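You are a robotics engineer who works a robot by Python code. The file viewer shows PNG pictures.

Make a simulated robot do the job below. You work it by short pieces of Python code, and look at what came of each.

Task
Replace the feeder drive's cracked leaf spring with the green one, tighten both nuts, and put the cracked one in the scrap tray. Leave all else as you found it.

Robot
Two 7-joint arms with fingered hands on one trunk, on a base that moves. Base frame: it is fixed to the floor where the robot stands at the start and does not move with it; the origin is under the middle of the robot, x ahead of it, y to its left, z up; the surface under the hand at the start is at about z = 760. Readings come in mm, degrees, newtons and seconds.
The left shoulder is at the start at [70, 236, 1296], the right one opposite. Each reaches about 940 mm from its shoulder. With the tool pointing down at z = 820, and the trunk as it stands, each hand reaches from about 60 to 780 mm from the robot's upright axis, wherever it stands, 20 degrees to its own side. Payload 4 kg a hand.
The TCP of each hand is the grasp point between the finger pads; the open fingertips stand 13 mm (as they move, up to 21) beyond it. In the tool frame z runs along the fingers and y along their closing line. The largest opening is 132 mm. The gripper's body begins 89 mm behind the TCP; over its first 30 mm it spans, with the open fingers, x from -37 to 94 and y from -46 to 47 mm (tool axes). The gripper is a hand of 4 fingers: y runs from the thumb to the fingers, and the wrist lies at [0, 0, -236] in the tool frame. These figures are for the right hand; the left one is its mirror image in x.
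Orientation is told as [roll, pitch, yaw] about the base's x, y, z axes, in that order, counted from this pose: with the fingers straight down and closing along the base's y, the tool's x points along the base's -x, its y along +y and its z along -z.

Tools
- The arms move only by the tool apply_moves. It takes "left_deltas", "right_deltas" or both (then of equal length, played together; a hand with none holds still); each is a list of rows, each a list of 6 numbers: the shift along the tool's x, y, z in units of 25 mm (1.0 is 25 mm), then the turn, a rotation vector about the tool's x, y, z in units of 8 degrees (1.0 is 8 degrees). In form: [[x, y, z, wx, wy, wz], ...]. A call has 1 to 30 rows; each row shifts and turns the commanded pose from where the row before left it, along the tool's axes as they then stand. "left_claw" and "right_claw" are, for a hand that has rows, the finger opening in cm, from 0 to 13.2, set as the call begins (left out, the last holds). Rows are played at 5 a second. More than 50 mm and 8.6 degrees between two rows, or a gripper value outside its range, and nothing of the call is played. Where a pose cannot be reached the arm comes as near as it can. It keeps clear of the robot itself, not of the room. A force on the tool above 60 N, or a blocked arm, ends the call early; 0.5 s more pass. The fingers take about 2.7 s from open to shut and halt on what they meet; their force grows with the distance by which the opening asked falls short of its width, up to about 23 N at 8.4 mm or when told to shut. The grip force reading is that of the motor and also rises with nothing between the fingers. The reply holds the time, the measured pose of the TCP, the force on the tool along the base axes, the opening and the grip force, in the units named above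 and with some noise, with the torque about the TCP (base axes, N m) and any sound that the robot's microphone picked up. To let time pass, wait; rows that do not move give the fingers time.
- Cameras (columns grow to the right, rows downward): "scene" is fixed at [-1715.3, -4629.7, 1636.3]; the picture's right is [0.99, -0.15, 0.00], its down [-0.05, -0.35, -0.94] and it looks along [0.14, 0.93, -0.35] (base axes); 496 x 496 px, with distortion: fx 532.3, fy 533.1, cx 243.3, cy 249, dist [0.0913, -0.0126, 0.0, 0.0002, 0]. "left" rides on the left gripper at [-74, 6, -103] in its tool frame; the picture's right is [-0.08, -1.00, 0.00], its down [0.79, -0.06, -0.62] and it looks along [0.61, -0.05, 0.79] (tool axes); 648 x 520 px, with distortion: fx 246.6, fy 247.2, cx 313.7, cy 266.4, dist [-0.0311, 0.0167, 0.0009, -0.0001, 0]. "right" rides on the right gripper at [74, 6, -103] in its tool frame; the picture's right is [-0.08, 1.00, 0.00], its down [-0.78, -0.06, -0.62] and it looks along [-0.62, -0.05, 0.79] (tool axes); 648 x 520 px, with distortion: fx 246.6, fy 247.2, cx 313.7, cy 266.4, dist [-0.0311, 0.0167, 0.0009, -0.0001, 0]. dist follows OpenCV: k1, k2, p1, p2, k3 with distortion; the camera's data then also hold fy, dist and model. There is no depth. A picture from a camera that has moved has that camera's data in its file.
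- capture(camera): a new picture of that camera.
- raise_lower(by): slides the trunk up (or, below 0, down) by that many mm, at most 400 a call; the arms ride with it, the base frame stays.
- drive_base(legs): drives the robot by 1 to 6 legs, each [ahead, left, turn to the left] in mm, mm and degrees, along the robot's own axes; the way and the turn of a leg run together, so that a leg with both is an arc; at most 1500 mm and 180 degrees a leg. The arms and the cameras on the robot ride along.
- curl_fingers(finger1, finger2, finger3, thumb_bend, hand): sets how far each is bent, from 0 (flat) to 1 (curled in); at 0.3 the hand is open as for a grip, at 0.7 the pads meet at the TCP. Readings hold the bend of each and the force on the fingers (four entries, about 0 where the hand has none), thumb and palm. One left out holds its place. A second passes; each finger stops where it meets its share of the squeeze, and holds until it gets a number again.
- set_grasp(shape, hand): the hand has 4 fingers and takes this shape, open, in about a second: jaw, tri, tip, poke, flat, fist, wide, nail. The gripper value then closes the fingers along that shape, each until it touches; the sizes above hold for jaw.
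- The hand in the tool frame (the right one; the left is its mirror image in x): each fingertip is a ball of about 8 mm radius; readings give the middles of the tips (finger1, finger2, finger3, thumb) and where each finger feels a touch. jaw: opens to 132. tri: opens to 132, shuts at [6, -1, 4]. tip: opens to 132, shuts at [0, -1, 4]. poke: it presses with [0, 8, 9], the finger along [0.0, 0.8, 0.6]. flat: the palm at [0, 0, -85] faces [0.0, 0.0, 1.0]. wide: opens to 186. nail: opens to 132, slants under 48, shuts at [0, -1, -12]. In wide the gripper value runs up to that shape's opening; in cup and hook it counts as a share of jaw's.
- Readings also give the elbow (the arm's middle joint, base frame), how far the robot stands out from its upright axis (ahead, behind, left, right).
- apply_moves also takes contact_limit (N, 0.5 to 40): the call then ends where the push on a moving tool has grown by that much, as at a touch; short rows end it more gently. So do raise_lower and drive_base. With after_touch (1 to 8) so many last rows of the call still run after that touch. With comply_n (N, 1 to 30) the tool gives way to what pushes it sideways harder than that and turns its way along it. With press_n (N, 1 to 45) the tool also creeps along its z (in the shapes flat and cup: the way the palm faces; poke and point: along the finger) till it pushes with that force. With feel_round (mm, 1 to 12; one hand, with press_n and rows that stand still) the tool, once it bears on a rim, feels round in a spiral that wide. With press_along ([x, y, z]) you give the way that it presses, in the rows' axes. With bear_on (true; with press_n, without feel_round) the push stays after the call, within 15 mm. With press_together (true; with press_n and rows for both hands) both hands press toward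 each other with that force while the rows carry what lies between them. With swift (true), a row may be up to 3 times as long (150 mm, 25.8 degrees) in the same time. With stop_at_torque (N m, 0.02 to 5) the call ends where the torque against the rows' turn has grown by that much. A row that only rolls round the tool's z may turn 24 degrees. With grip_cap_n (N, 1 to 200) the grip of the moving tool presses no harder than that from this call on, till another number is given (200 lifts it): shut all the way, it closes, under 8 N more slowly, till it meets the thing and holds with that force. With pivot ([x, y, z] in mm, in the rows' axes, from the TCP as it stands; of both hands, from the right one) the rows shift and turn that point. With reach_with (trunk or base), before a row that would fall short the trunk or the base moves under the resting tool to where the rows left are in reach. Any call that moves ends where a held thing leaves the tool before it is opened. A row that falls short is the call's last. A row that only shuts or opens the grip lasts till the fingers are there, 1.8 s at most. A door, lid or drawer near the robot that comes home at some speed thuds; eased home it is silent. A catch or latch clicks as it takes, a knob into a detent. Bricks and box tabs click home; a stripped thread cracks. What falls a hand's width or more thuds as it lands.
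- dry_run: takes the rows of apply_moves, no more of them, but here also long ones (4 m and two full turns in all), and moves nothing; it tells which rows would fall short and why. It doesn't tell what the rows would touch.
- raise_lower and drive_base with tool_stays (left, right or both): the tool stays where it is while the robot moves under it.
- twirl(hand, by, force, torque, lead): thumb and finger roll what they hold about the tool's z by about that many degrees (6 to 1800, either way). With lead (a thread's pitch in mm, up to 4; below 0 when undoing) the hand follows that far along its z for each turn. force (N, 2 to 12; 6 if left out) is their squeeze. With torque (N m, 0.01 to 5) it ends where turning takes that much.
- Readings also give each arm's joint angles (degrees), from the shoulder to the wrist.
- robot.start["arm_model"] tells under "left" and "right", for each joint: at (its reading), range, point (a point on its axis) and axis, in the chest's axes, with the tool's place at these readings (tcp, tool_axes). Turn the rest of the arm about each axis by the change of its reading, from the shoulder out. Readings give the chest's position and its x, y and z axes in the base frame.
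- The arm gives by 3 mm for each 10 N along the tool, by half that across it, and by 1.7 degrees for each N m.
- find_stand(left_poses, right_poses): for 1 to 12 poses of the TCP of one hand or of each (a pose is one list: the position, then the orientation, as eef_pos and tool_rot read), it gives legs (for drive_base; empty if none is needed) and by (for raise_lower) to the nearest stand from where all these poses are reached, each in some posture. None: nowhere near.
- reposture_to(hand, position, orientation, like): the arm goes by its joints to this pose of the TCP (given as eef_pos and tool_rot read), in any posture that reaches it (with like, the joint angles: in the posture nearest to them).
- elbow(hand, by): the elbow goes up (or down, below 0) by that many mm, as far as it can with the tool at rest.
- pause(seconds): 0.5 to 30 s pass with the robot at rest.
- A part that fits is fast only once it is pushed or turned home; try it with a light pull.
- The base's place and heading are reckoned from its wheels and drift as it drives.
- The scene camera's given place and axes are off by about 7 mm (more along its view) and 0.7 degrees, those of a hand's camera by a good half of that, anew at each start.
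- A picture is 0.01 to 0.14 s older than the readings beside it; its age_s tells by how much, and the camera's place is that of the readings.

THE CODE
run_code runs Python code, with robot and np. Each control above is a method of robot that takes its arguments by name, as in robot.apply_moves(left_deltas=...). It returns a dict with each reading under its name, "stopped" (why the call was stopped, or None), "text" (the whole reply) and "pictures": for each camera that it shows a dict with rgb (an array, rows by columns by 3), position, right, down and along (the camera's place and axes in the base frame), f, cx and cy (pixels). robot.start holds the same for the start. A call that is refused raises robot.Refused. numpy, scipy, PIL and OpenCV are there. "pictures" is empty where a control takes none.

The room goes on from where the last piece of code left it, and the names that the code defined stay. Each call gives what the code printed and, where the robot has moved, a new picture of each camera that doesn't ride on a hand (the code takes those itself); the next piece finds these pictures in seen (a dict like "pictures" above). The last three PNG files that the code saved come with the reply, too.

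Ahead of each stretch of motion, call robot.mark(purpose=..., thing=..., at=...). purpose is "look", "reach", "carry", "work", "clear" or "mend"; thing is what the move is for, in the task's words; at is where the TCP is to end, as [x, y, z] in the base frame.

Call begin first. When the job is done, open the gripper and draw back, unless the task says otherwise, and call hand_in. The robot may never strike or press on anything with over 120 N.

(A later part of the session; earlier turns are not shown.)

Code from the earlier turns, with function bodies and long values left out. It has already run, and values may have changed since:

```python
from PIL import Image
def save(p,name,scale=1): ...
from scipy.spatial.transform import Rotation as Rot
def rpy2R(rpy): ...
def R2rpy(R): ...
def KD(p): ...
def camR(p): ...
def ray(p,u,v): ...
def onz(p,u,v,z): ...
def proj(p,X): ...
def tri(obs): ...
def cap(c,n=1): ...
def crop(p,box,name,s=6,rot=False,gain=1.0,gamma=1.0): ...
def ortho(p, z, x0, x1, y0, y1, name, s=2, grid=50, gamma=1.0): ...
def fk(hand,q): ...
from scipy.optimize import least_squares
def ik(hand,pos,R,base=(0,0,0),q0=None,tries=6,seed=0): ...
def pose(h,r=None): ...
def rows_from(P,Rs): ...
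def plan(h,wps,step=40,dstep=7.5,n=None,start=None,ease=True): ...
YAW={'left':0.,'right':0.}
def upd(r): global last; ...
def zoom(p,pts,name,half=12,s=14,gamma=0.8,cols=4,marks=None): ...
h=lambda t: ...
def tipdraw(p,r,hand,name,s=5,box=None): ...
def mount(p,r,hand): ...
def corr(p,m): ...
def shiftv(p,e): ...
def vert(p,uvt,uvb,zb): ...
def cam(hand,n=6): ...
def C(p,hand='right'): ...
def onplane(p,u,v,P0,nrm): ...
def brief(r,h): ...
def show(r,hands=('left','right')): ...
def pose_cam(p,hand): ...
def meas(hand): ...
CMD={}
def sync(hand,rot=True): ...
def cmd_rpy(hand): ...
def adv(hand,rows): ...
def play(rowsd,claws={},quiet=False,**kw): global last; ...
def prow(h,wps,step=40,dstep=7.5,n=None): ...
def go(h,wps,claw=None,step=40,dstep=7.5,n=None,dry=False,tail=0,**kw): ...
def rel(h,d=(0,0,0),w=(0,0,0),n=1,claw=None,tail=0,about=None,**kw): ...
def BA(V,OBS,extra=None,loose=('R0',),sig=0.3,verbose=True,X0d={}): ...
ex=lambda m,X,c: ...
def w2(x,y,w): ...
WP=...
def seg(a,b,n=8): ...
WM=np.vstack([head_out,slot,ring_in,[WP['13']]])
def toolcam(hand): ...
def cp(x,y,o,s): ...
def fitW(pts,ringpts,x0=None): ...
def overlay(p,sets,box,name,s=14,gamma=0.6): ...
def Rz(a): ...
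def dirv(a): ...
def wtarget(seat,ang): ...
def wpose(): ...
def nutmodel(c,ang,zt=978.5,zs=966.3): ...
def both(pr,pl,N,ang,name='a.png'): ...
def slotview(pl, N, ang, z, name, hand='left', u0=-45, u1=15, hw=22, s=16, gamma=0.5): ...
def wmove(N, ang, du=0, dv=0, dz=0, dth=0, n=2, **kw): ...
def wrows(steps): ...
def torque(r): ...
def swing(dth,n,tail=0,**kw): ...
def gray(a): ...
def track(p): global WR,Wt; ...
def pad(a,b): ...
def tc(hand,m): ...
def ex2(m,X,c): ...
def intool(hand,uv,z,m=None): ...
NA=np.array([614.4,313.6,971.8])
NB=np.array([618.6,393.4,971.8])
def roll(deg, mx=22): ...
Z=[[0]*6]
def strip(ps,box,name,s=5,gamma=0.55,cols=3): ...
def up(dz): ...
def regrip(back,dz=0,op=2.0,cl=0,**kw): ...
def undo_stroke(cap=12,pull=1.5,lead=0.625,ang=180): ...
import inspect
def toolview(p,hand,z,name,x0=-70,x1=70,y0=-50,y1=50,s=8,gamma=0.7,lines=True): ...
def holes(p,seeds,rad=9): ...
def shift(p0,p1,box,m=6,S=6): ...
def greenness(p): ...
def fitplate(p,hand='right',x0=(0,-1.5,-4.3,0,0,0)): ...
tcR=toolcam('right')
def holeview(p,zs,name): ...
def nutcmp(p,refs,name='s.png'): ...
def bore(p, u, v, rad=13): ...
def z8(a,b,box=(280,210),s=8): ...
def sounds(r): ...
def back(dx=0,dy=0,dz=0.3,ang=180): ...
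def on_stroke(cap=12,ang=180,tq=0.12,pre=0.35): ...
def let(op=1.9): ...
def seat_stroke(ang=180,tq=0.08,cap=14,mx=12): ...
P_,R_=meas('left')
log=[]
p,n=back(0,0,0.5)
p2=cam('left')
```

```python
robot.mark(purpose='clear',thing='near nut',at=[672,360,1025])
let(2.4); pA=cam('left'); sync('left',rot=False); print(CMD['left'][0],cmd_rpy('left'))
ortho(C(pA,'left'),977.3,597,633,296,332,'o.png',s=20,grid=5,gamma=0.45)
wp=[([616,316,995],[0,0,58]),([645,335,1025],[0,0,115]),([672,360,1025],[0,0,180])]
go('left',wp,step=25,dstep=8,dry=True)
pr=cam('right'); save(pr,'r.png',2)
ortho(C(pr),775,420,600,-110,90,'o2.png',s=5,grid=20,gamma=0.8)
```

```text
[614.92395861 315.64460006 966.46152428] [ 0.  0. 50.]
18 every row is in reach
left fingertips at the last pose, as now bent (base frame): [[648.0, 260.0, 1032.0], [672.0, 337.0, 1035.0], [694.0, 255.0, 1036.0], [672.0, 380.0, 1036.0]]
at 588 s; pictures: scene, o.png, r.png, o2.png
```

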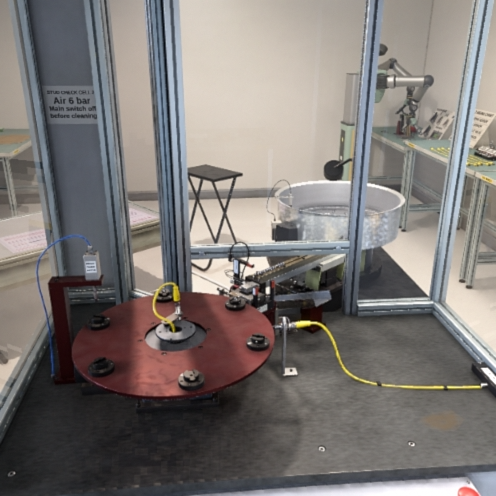

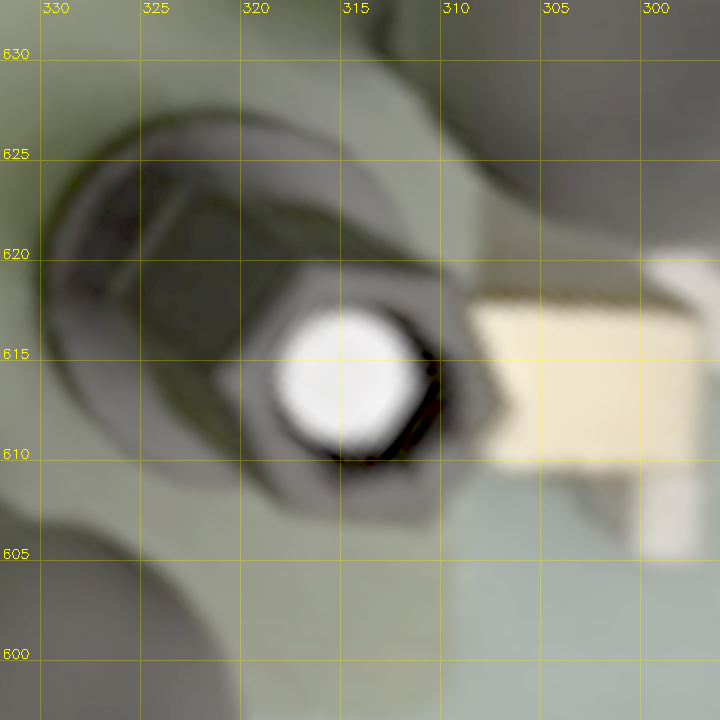

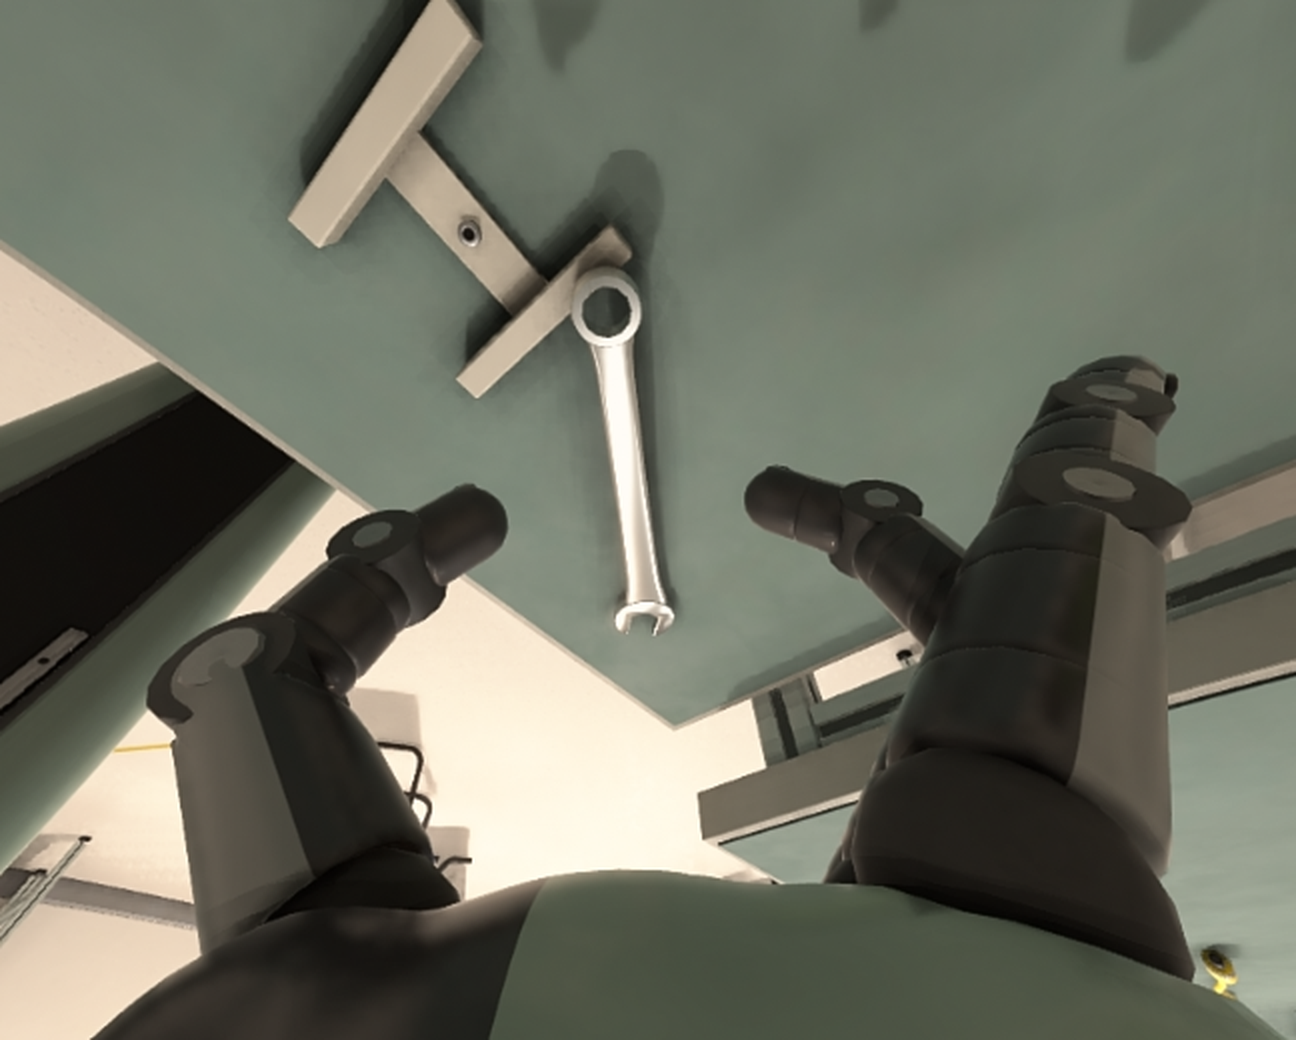

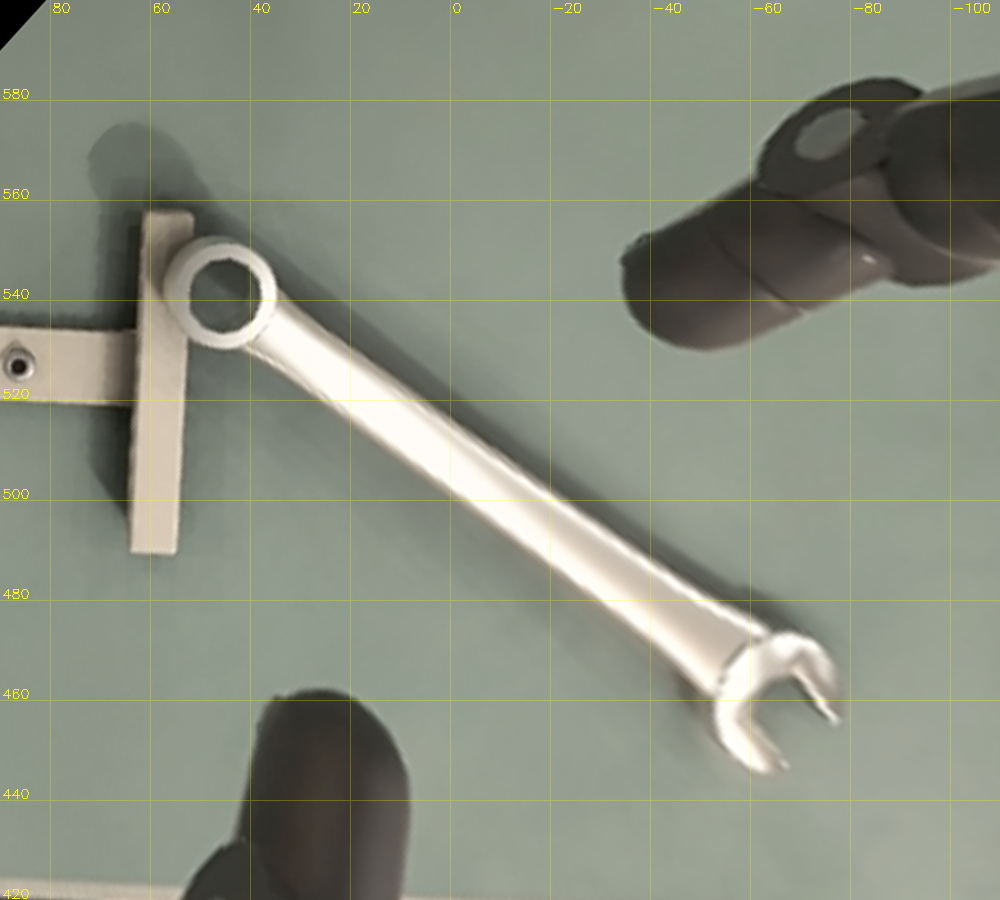

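```python
c=C(pr); o2=lambda a,b:np.array([600-a/5,90-b/5,775.])
ring=onz(c,*proj(c,o2(295,224))[0],781); head=onz(c,*proj(c,o2(703,778))[0],765.6); print(ring,head,np.linalg.norm(ring-head))
ax=head-ring; yawW=np.degrees(np.arctan2(ax[1],ax[0]))%360; print(yawW)
u=dirv(yawW); G=ring+36*u; G[2]=773.1
Rg=rpy2R([0,4.8,yawW]); Pg=G-3*Rg[:,2]; print(Pg)
robot.mark(purpose='reach',thing='wrench',at=[round(float(v),1) for v in Pg])
last=robot.set_grasp(shape='jaw',hand='right')
sync('right',rot=False)
rL=prow('left',wp,step=25,dstep=8); rR=prow('right',[(Pg+[0,0,18],[0,4.8,yawW])],n=6)
r=play({'left':rL,'right':[[0]*6]*(len(rL)-len(rR))+rR},{'right':3.0}); brief(r,'right')
pr=cam('right'); P_,R_=meas('right'); print(P_,R2rpy(R_))
toolview(pr,'right',P_[2]-775.2,'t.png',x0=-140,x1=60,y0=-40,y1=40,s=6);
```

```text
[542.15943987  46.10685478 781.        ] [452.76565048 -73.50476914 765.6       ] 150.11778762142598
233.22677198328245
[520.45778098  17.06937154 776.08947858]
t 594.1 stopped: None
  left [671.6, 357.6, 1024.8] [-0.1, -0.3, 179.7] F [0.9, 0.7, -0.2] M [0.01, 0.0, -0.02] gap 24.9 grip 0.1
  right [519.8, 18.8, 793.5] [-0.1, 4.9, -126.6] F [0.5, 0.8, 0.1] M [-0.03, 0.0, 0.01] gap 29.7 grip 0.0
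  cmd left [ 672.  360. 1025.] [  0.   0. 180.]
  cmd right [520.5  17.1 794.1] [  0.    4.8 233.2]
    bend [0.61, 0.61, 0.61, 0.61]
    finger forces [0.0, 0.0, 0.1, 0.0, 0.0, 0.1]
    fingertips [[23.9, 22.8, 5.4], [-0.2, 22.9, 5.9], [-23.5, 22.3, 5.0], [-0.6, -24.7, 3.5]]
    joint angles [90.0, 36.0, -130.4, 118.2, -48.2, -19.8, -158.6]
[520.20365438  19.0063865  793.31937451] [  -0.13530751    4.88193407 -126.6436933 ]
at 594 s; pictures: scene, t.png
```

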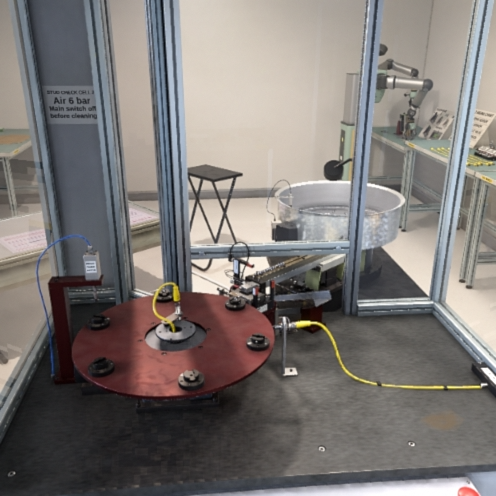

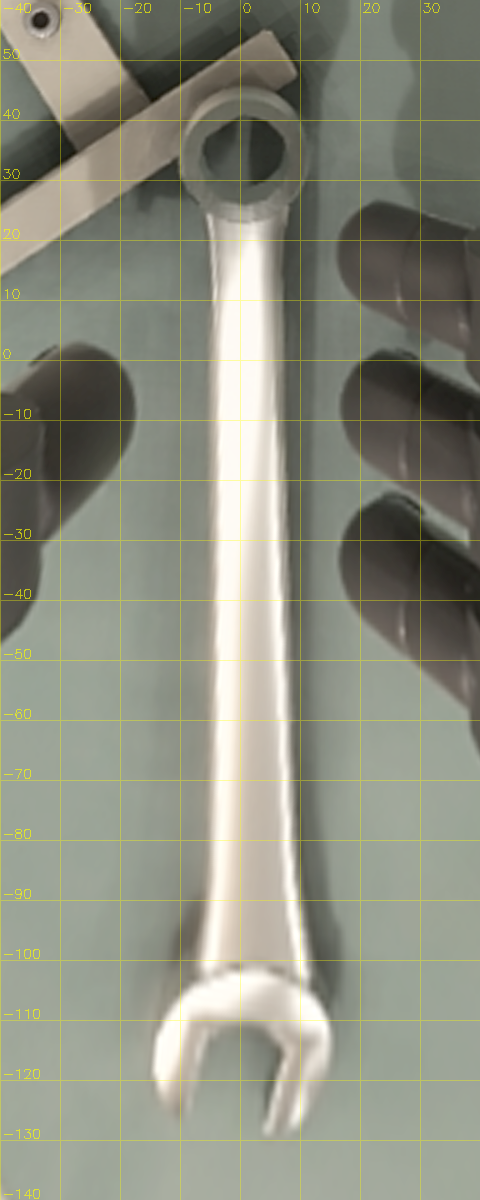

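```python
Pc,Rc=CMD['right']; d=Rc@np.array([-1.5,1.6,0]); d[2]=0
r=go('right',[(Pc+d+[0,0,-6],[0,4.8,yawW]),(Pc+d+[0,0,776.0-P_[2]],[0,4.8,yawW])],step=6,tail=1)
pr=cam('right',2)
r=play({'right':Z},{'right':0},grip_cap_n=200); brief(r,'right')
pr2=cam('right',3); strip([pr,pr2],(230,130,400,400),'s.png',s=4,cols=2,gamma=0.8)
```

```text
t 595.2 stopped: None
  right [519.6, 15.0, 776.0] [-0.1, 4.9, -126.6] F [-0.4, -0.7, -0.1] M [-0.02, 0.0, 0.03] gap 29.8 grip 0.1
  cmd right [520.8  14.9 776.8] [ -0.    4.8 233.2]
t 596.7 stopped: None
  right [519.6, 15.0, 776.1] [0.0, 4.8, -126.6] F [1.2, -0.5, 0.0] M [-0.01, -0.03, 0.02] gap 10.6 grip 22.3
  > left_mean force: [-0.13, -0.1, 0.02]
  > right_mean force: [0.4, -0.15, 1.26]
  cmd right [520.8  14.9 776.8] [ -0.    4.8 233.2]
    bend [0.68, 0.68, 0.68, 0.66]
    finger forces [1.4, 1.7, 2.6, 0.0, 4.7, 0.0]
    fingertips [[22.9, 12.4, 4.6], [0.0, 10.5, 4.3], [-23.0, 12.5, 5.3], [-0.2, -16.0, 2.7]]
    touch [[24.2, 5.4, 5.4], [0.1, 5.5, 4.7], [-25.3, 8.2, 9.4], [-0.2, -8.8, 3.6]]
    joint angles [87.9, 35.5, -131.0, 115.8, -46.5, -20.5, -160.5]
at 597 s; pictures: scene, s.png
```

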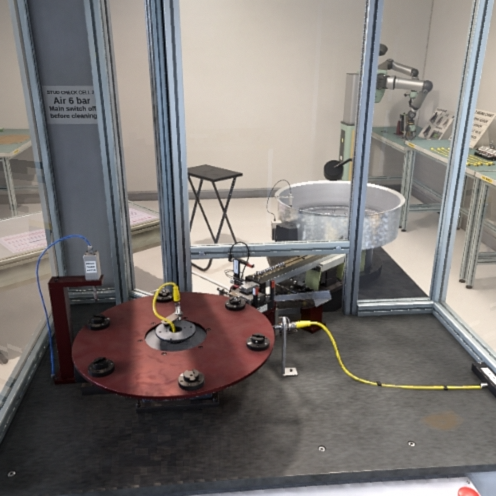

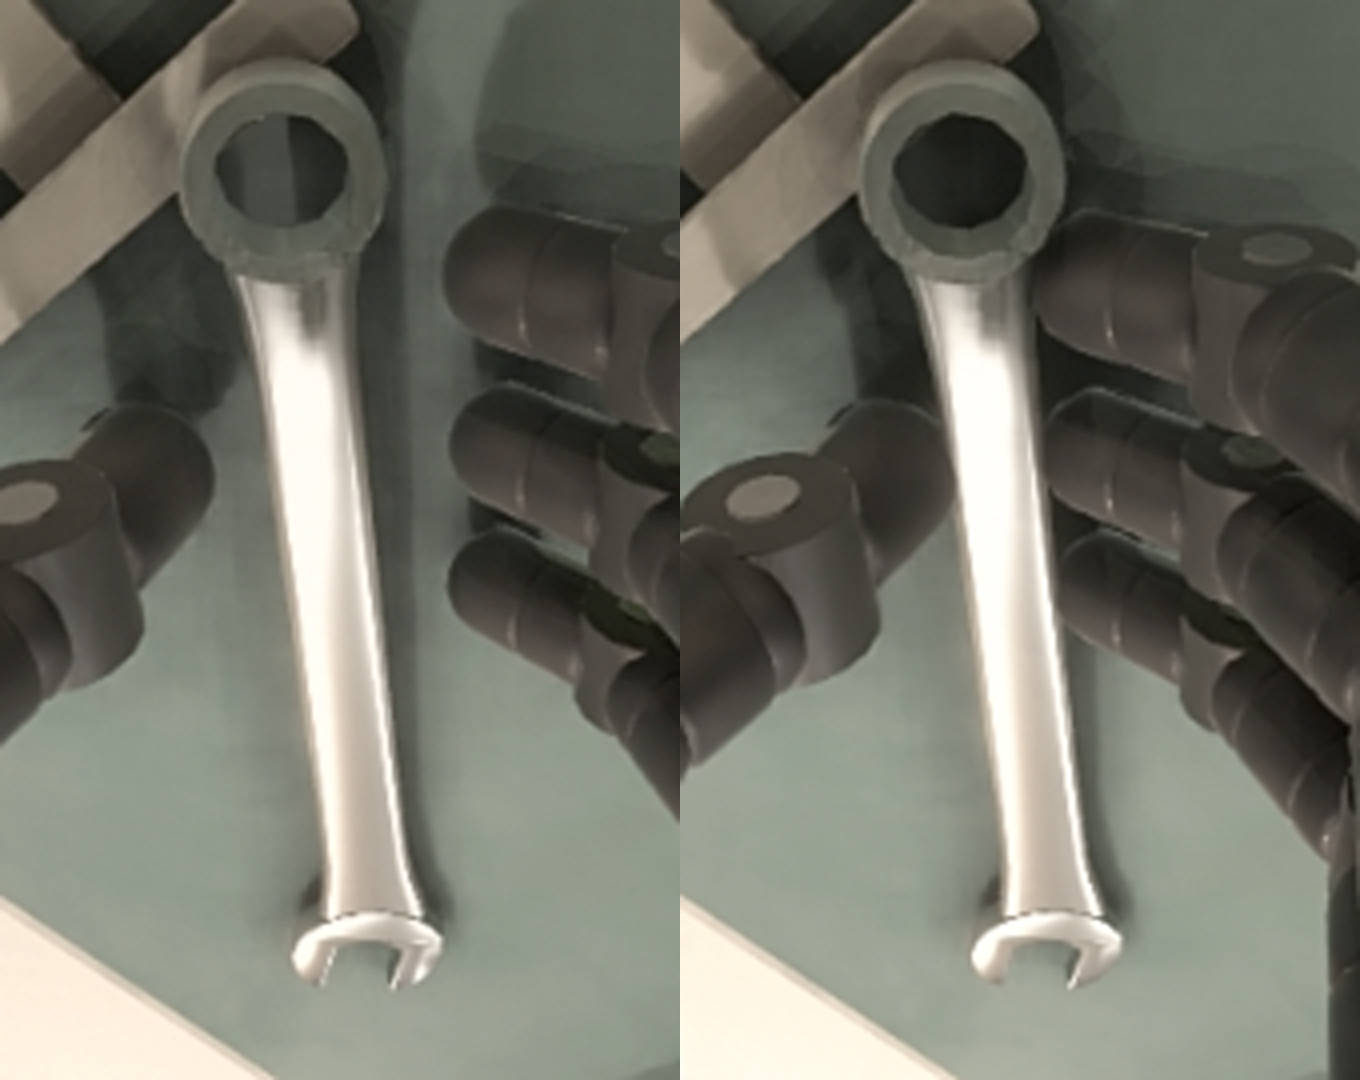

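```python
robot.mark(purpose='carry',thing='wrench',at=[632,198,976])
r=play({'right':Z*2+wrows([[0,0,1.5],[0,0,3],[0,0,4]])+Z*2}); brief(r,'right')
pr3=cam('right',3); strip([pr2,pr3],(230,130,400,400),'s.png',s=4,cols=2,gamma=0.8)
```

```text
t 598.3 stopped: None
  right [519.9, 16.5, 785.2] [0.0, 5.0, -126.6] F [0.3, 0.1, -1.0] M [0.0, -0.05, -0.04] gap 8.8 grip 23.1
  > left_mean force: [0.24, 0.46, 0.15]
  > right_mean force: [-0.04, -0.19, -0.43]
  cmd right [520.8  14.9 785.3] [ -0.    4.8 233.2]
    bend [0.68, 0.68, 0.68, 0.67]
    finger forces [6.8, 7.4, 6.7, 0.0, 20.8, 0.1]
    fingertips [[23.3, 10.1, 4.5], [0.0, 10.5, 4.3], [-23.0, 12.5, 5.3], [-0.2, -13.5, 3.8]]
    touch [[24.3, 6.2, 4.5], [0.2, 4.9, 4.8], [-23.2, 6.4, 4.6], [-0.4, -7.6, 4.4]]
    joint angles [88.9, 35.9, -130.6, 116.9, -47.3, -20.1, -159.8]
at 598 s; pictures: scene, s.png
```

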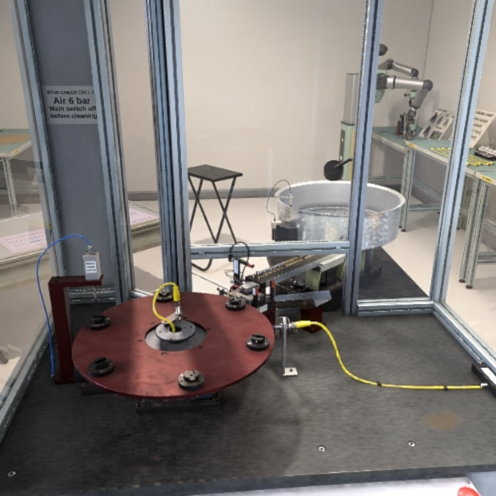

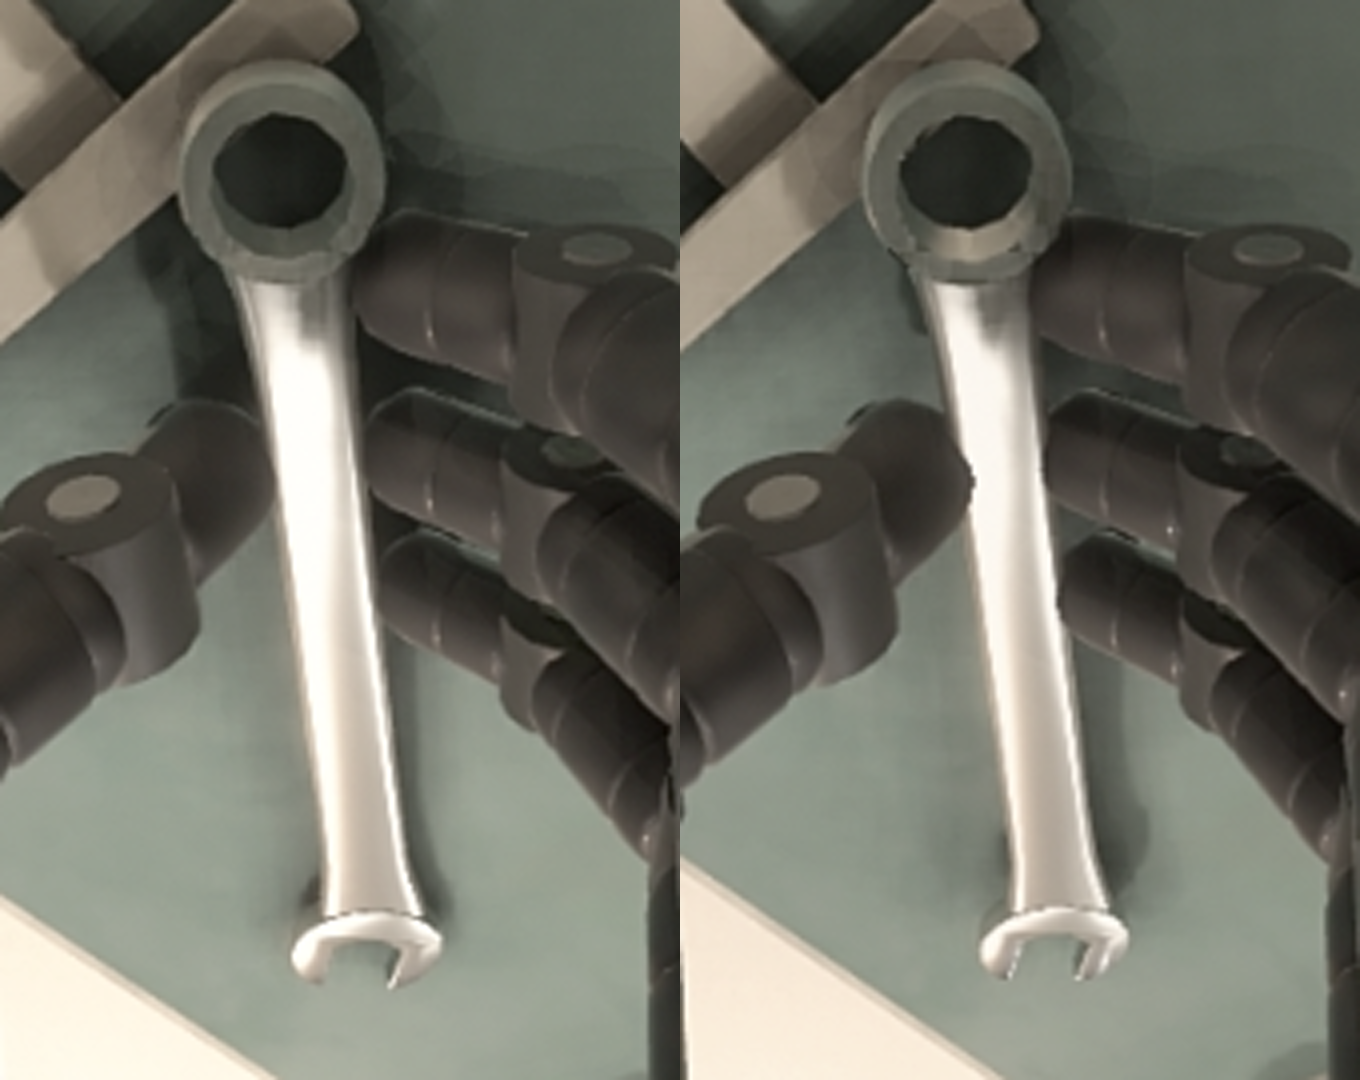

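```python
UC=np.c_[np.cos(np.radians(np.arange(0,360,15))),np.sin(np.radians(np.arange(0,360,15))),np.zeros(24)]
def circ(c,r,n=24):
    t=np.linspace(0,2*np.pi,n,endpoint=False); return np.array(c)+r*np.c_[np.cos(t),np.sin(t),0*t]
WP_L,WM_L=dict(WP),WM.copy()
WP2={k:v*[1,-1,1] for k,v in WP_L.items()}; WM2=WM_L*[1,-1,1]
Rb=np.diag([-1.,1,-1])
def TW(x): return Rb@Rot.from_euler('xyz',x[3:],degrees=True).as_matrix(),np.array(x[:3],float)
def showW(p,x,name='z.png'):
    R_,t_=TW(x); W=WM2@R_.T+t_; c=tcR|{'rgb':p['rgb']}
    a=overlay(c,[(W,(255,0,0))],(300,350,350,384),None,20,1.3); b=overlay(c,[(W,(255,0,0))],(270,140,338,208),None,10,0.6)
    Image.fromarray(np.hstack([a,b])).save(name)
xW=np.array([-113,0.5,4,0,0,-14.3]); showW(pr3,xW)
```

```text
at 598 s; pictures: z.png
```

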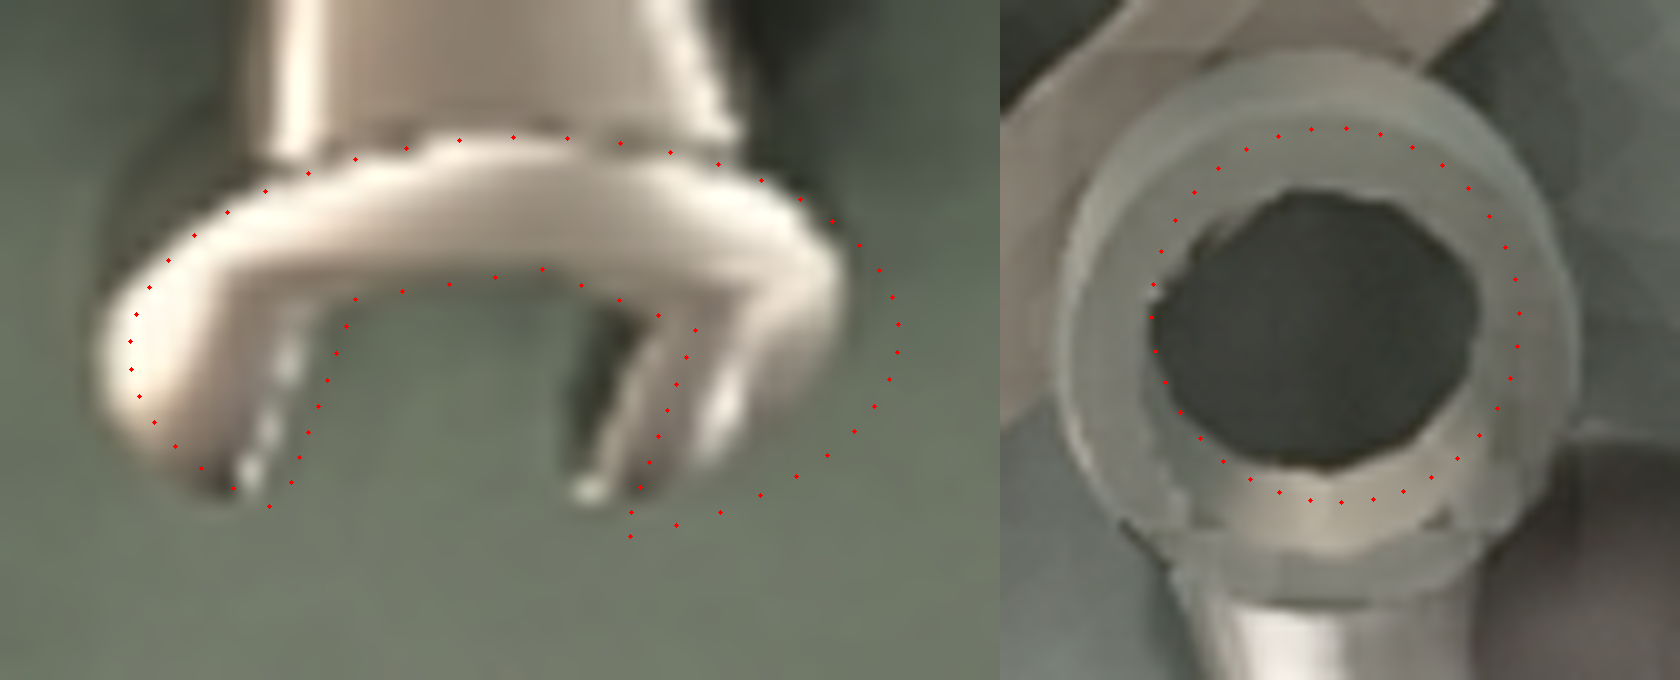

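```python
def fitW2(tips,headpts,ringpts,x0):
    c=tcR
    def f(x):
        R_,t_=TW(x); res=[]
        for k,uv in tips.items(): res+=list((proj(c,R_@WP2[k]+t_)[0]-uv)/.5)
        rc=R_@WP2['ring']+t_
        for uv in ringpts: res.append((np.linalg.norm(onplane(c,*uv,rc,R_[:,2])-rc)-7.55)/.25)
        hc=R_@WP2['hc']+t_
        for uv in headpts: res.append((np.linalg.norm(onplane(c,*uv,hc,R_[:,2])-hc)-RH)/.4)
        g=R_@(WP2['ring']*[1,1,0]+36*np.array([np.cos(np.radians(15.)),np.sin(np.radians(15.)),0]))+t_
        res.append((g[2]-4.3)/0.6); res.append(x[3]/3)
        return res
    s=least_squares(f,x0); print(s.x.round(2),np.round(s.fun,1)); return s.x
RH=np.median(np.linalg.norm(WM_L[:,:2]-WP_L['hc'][:2],axis=1)[np.abs(np.linalg.norm(WM_L[:,:2]-WP_L['hc'][:2],axis=1)-14)<1]); print(RH)
a_=lambda a,b:(300+a/20-.5,350+b/20-.5); b_=lambda a,b:(270+(a-1000)/10-.5,140+b/10-.5)
print(proj(tcR,[TW(xW)[0]@WP2[k]+TW(xW)[1] for k in ('ta','tb')]))
xW=fitW2({'tb':a_(243,495),'ta':a_(597,500)} if proj(tcR,TW(xW)[0]@WP2['tb']+TW(xW)[1])[0][0]<proj(tcR,TW(xW)[0]@WP2['ta']+TW(xW)[1])[0][0] else {'ta':a_(243,495),'tb':a_(597,500)},
 [a_(98,360),a_(846,290),a_(490,137),a_(200,232),a_(740,165)],[b_(1148,335),b_(1315,185),b_(1483,330),b_(1330,555),b_(1190,500),b_(1455,500)],xW)
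showW(pr3,xW); WR,Wt=TW(xW); WM=WM2; WREF=pr3; xW0=xW.copy()
for N_,an in ((NA,83),(NB,45)): print(wtarget(N_,an))
```

```text
14.999999999999998
[[331.07843883 375.14894446]
 [314.05037978 373.64543159]]
[-115.37   -1.36    5.52   -4.81   -0.87  -14.45] [ 1.3  0.  -0.7 -0.2 -1.5  0.4 -2.3 -0.4 -0.6  0.4  0.  -0.2 -0.  -0.5
  0.8  0.8 -1.6]
(array([628.53225164, 199.06228196, 976.69510598]), array([ 4.88008419, -0.35754355, 97.47245553]))
(array([559.21990579, 294.4423636 , 976.69510598]), array([ 4.88008419, -0.35754355, 59.47245553]))
at 598 s; pictures: z.png
```

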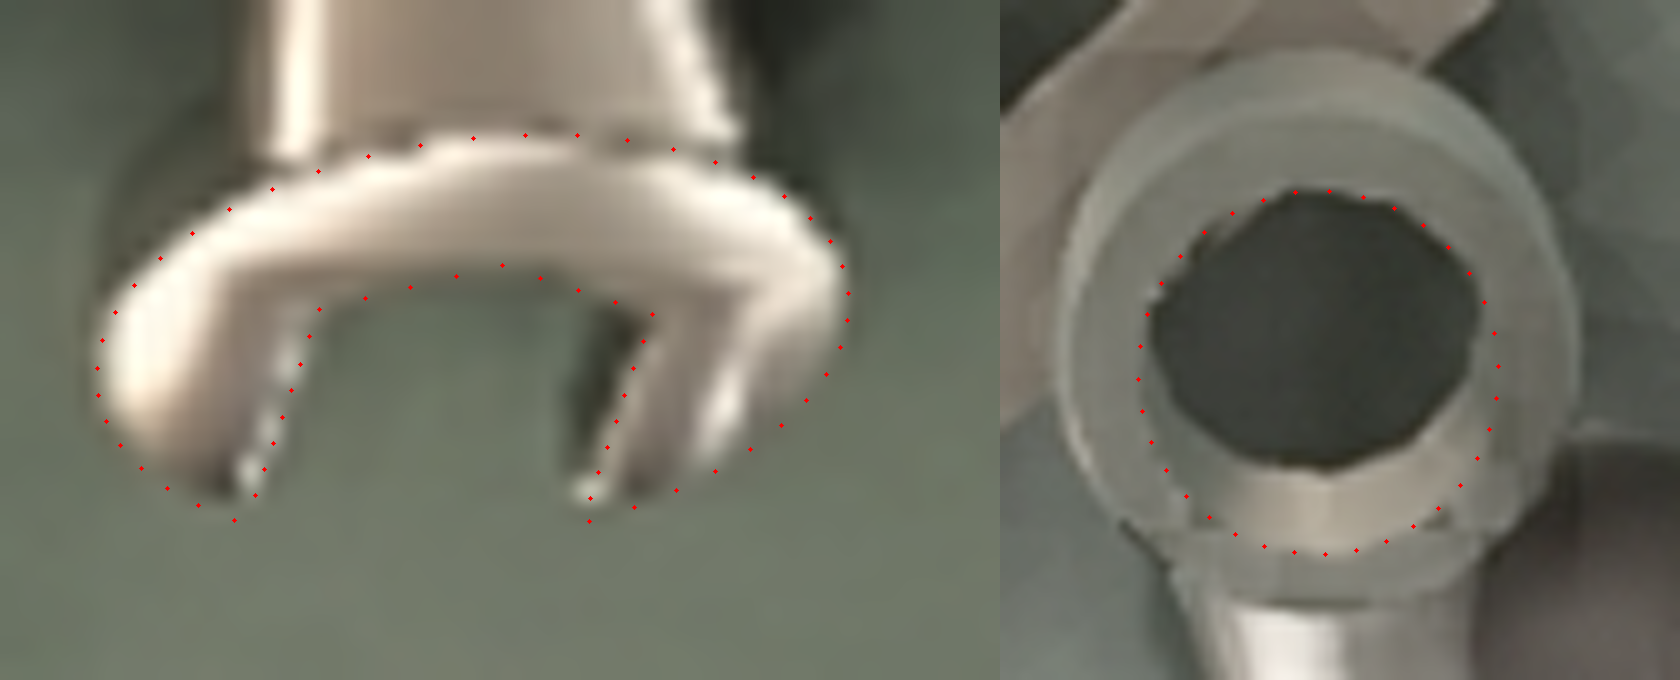

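```python
src=inspect.getsource(fitW2).replace('x[3]/3','x[3]/0.5'); exec(src)
k1,k2=('tb','ta')
xW=fitW2({k1:a_(243,495),k2:a_(597,500)},[a_(98,360),a_(846,290),a_(490,137),a_(200,232),a_(740,165)],[b_(1148,335),b_(1315,185),b_(1483,330),b_(1330,555),b_(1190,500),b_(1455,500)],xW)
WR,Wt=TW(xW); xW0=xW.copy(); WR0,Wt0=WR.copy(),Wt.copy()
HB=(306,355,344,366)
def track2(p,verbose=True):
    global WR,Wt
    du,dv,mx=shift(WREF,p,HB,m=14); g=np.array([0,0,4.])
    ref=WP2['hc']+[-12,0,0]; uv=proj(tcR,WR0@ref+Wt0)[0]+[du,dv]
    def T(x): Q=Rot.from_rotvec([0,x[0],x[1]],degrees=True).as_matrix(); return Q@WR0,Q@(Wt0-g)+g
    s=least_squares(lambda x:proj(tcR,T(x)[0]@ref+T(x)[1])[0]-uv,[0,0])
    if verbose: print('track',mx,(du,dv),s.x.round(2),T(s.x)[1].round(1))
    return T(s.x)
NA=np.array([614.4,313.8,971.8]); angA=83
Pt,et=wtarget(NA-24*dirv(angA)+[0,0,2],angA); print(Pt,et)
wp=[([522,20,830],[0,4,228]),([545,50,950],[0,2,185]),([600,130,1000],[0,0,125]),(Pt+[0,-8,14],et),(Pt,et)]
go('right',wp,step=35,dstep=7.5,dry=True)
_,Q=plan('right',wp,35,7.5,start=(CMD['right'][0],cmd_rpy('right')))
print(np.round([q[:3]+rpy2R(q[3:])@Wt for q in Q]))
```

```text
[-115.42   -0.89    5.59   -0.76    0.13  -14.43] [ 1.9 -1.6  0.1  0.5 -1.7  0.4 -2.  -0.3 -0.2  0.2  0.5 -0.6  0.3 -2.
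  2.6  1.1 -1.5]
[625.57617413 175.39081487 978.77351518] [ 0.70625578 -0.31341059 97.42271255]
21 every row is in reach
right fingertips at the last pose, as now bent (base frame): [[616.0, 153.0, 974.0], [613.0, 175.0, 974.0], [609.0, 198.0, 975.0], [638.0, 179.0, 976.0]]
[[452. -76. 770.]
 [449. -73. 787.]
 [443. -62. 822.]
 [436. -47. 854.]
 [431. -31. 879.]
 [428. -13. 899.]
 [427.   5. 916.]
 [428.  24. 931.]
 [431.  45. 942.]
 [436.  67. 952.]
 [444.  90. 961.]
 [454. 113. 970.]
 [467. 137. 978.]
 [481. 160. 984.]
 [497. 182. 989.]
 [514. 203. 993.]
 [532. 223. 994.]
 [551. 239. 994.]
 [571. 251. 994.]
 [592. 263. 993.]
 [611. 281. 988.]
 [611. 290. 974.]]
at 598 s; pictures: scene
```

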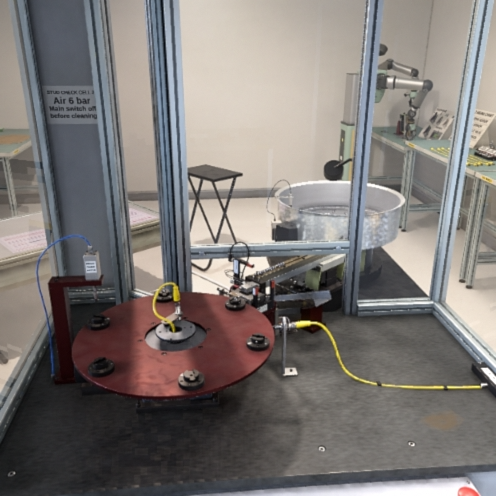

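```python
robot.mark(purpose='carry',thing='wrench',at=[round(float(v),1) for v in Pt])
r=go('right',wp,step=35,dstep=7.5,tail=1); brief(r,'right')
pr=cam('right',3); pl=cam('left',4); WR,Wt=track2(pr)
print([np.round(v,1) for v in (wpose()[1],Rot.from_matrix(wpose()[0]).as_euler('xyz',degrees=True))])
a=slotview(pl,NA,angA,977.3,None); b=slotview(pl,NA,angA,976.5,None)
Image.fromarray(a).save('v.png')
both(pr,pl,NA,angA,'a.png')
```

```text
t 603.1 stopped: None
  right [624.9, 177.3, 978.1] [0.8, -0.5, 97.7] F [0.2, 0.2, -1.1] M [0.04, -0.02, 0.02] gap 8.8 grip 23.2
  cmd right [625.6 175.4 978.8] [ 0.7 -0.3 97.4]
    bend [0.69, 0.68, 0.68, 0.67]
    finger forces [7.4, 7.2, 6.9, 0.1, 21.7, 0.1]
    fingertips [[23.3, 10.1, 4.5], [0.0, 10.5, 4.3], [-23.0, 12.5, 5.3], [-0.2, -13.5, 3.8]]
    touch [[23.8, 5.4, 3.9], [-0.2, 4.8, 4.9], [-23.1, 6.1, 5.1], [-0.4, -7.9, 3.7]]
    joint angles [105.0, 10.9, -110.2, 96.8, -70.7, 13.2, -12.1]
track 0.53 (0.67, -8.83) [ 4.18 -0.49] [-1.15e+02  1.00e-01  1.40e+01]
[array([608.6, 290.5, 964.7]), array([-1. ,  3.9, 83.8])]
at 603 s; pictures: scene, v.png, a.png
```

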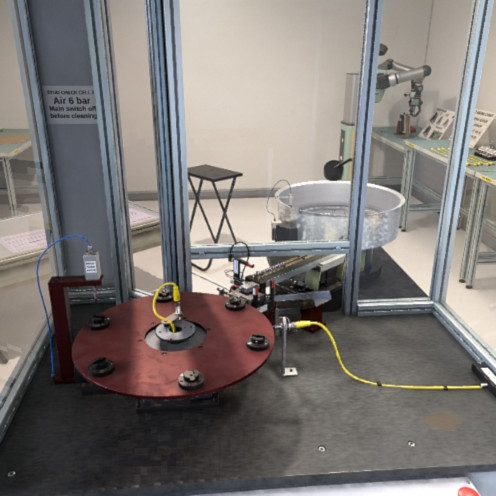

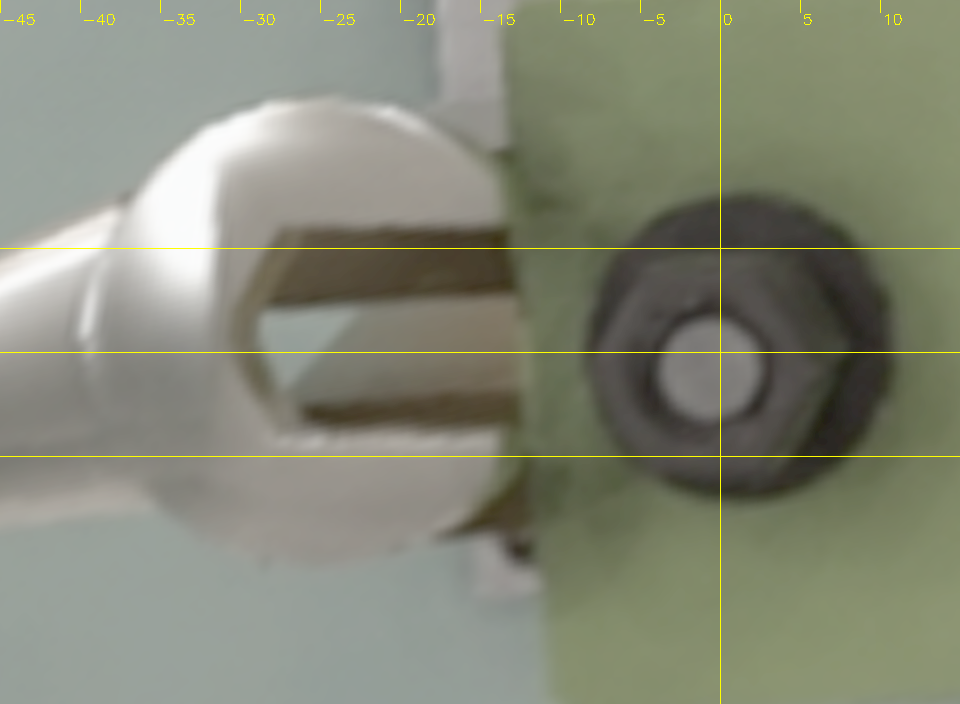

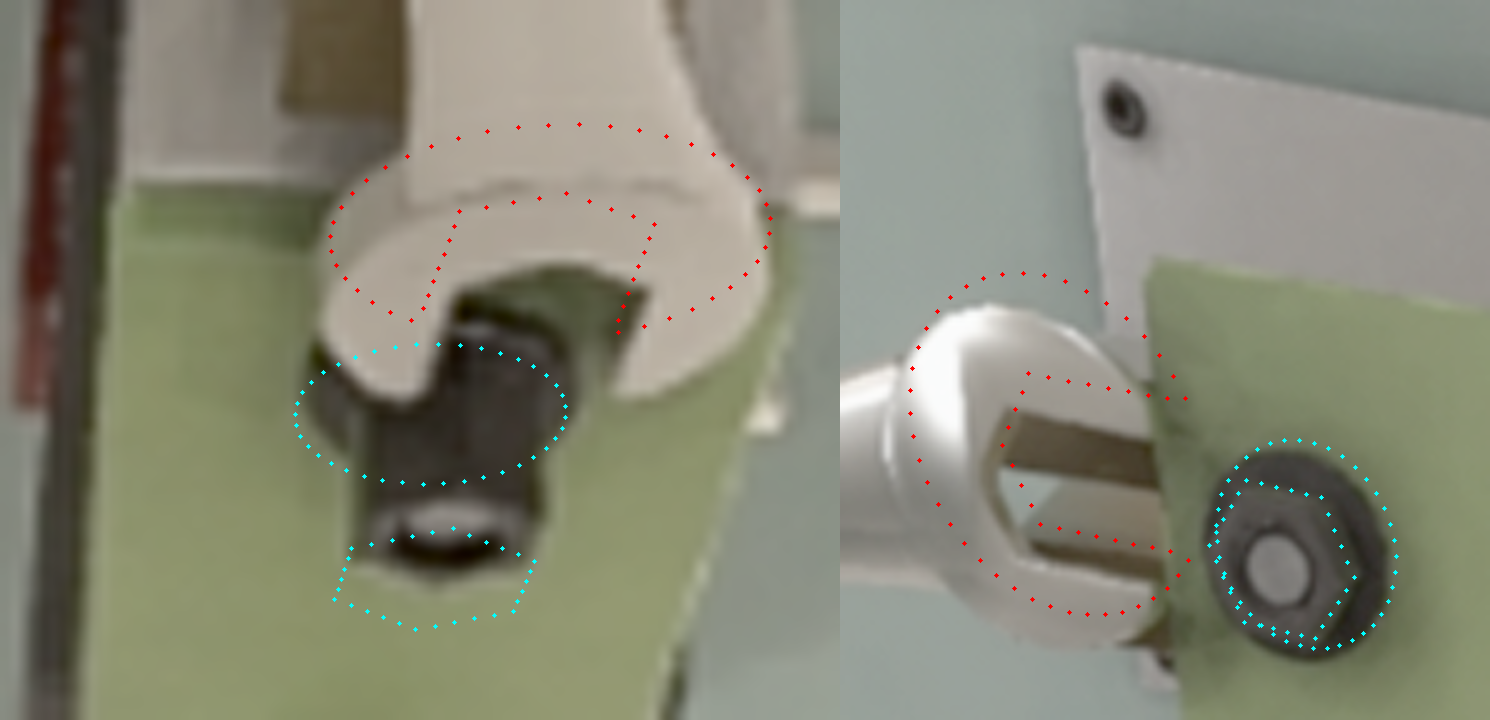

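```python
showW(pr,xW0)
```

```text
at 603 s; pictures: z.png
```

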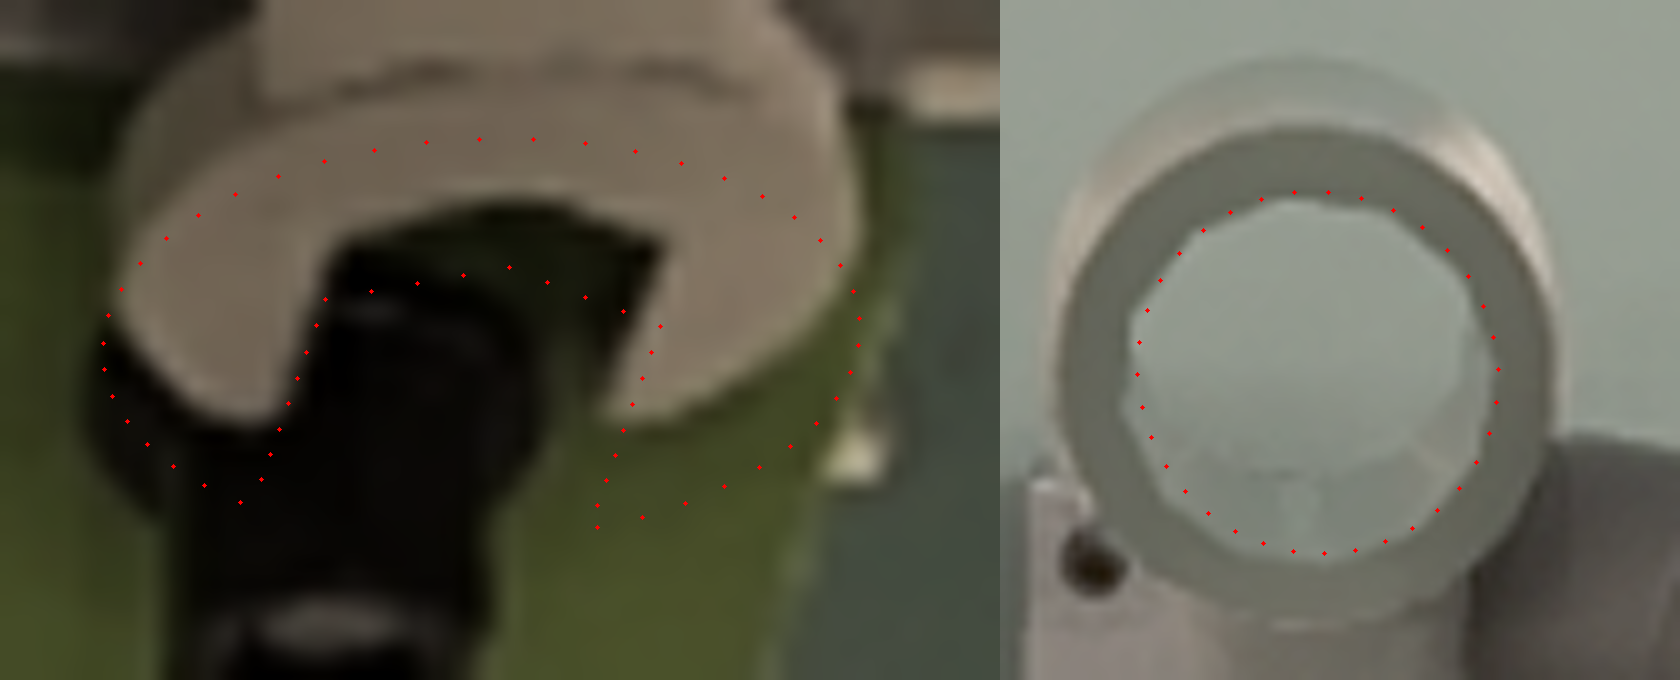

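```python
xW=fitW2({'tb':a_(268,416),'ta':a_(612,416),'cb':a_(336,238),'ca':a_(672,242),'th':a_(520,196)},[a_(110,290),a_(858,220),a_(550,66)],[b_(1125,375),b_(1310,198),b_(1492,375),b_(1310,565),b_(1185,510),b_(1440,515)],xW)
WR,Wt=TW(xW); WR0,Wt0=WR.copy(),Wt.copy(); WREF=pr; HB=(303,350,347,375)
Rw,Pw=wpose(); print(Pw.round(1),Rot.from_matrix(Rw).as_euler('xyz',degrees=True).round(1))
both(pr,pl,NA,angA,'a.png')
Image.fromarray(slotview(pl,NA,angA,Pw[2]+2.75,None)).save('v.png')
cl=C(pl,'left'); print(cl['position'])
uvn=proj(cl,NA*[1,1,0]+dirv(angA)*(710-720)/16+dirv(angA+90)*(352-368)/16+[0,0,977.3])[0]; print('stud top by left',onz(cl,*uvn,975.5))
```

```text
[-115.04   -0.35    8.72   -0.47    1.96  -14.14] [ 0.6 -2.  -0.6  0.7  0.  -1.4 -0.4  1.  -0.2 -0.  -0.3 -0.3 -0.5  0.2
 -0.4  0.   0.8 -0.1  1.3  0.6 -0.9]
[609.2 290.6 970. ] [ 0.4  1.7 83.6]
[ 596.41021827  349.38082963 1128.28624216]
stud top by left [615.5385137  312.60907603 975.5       ]
at 603 s; pictures: a.png, v.png
```

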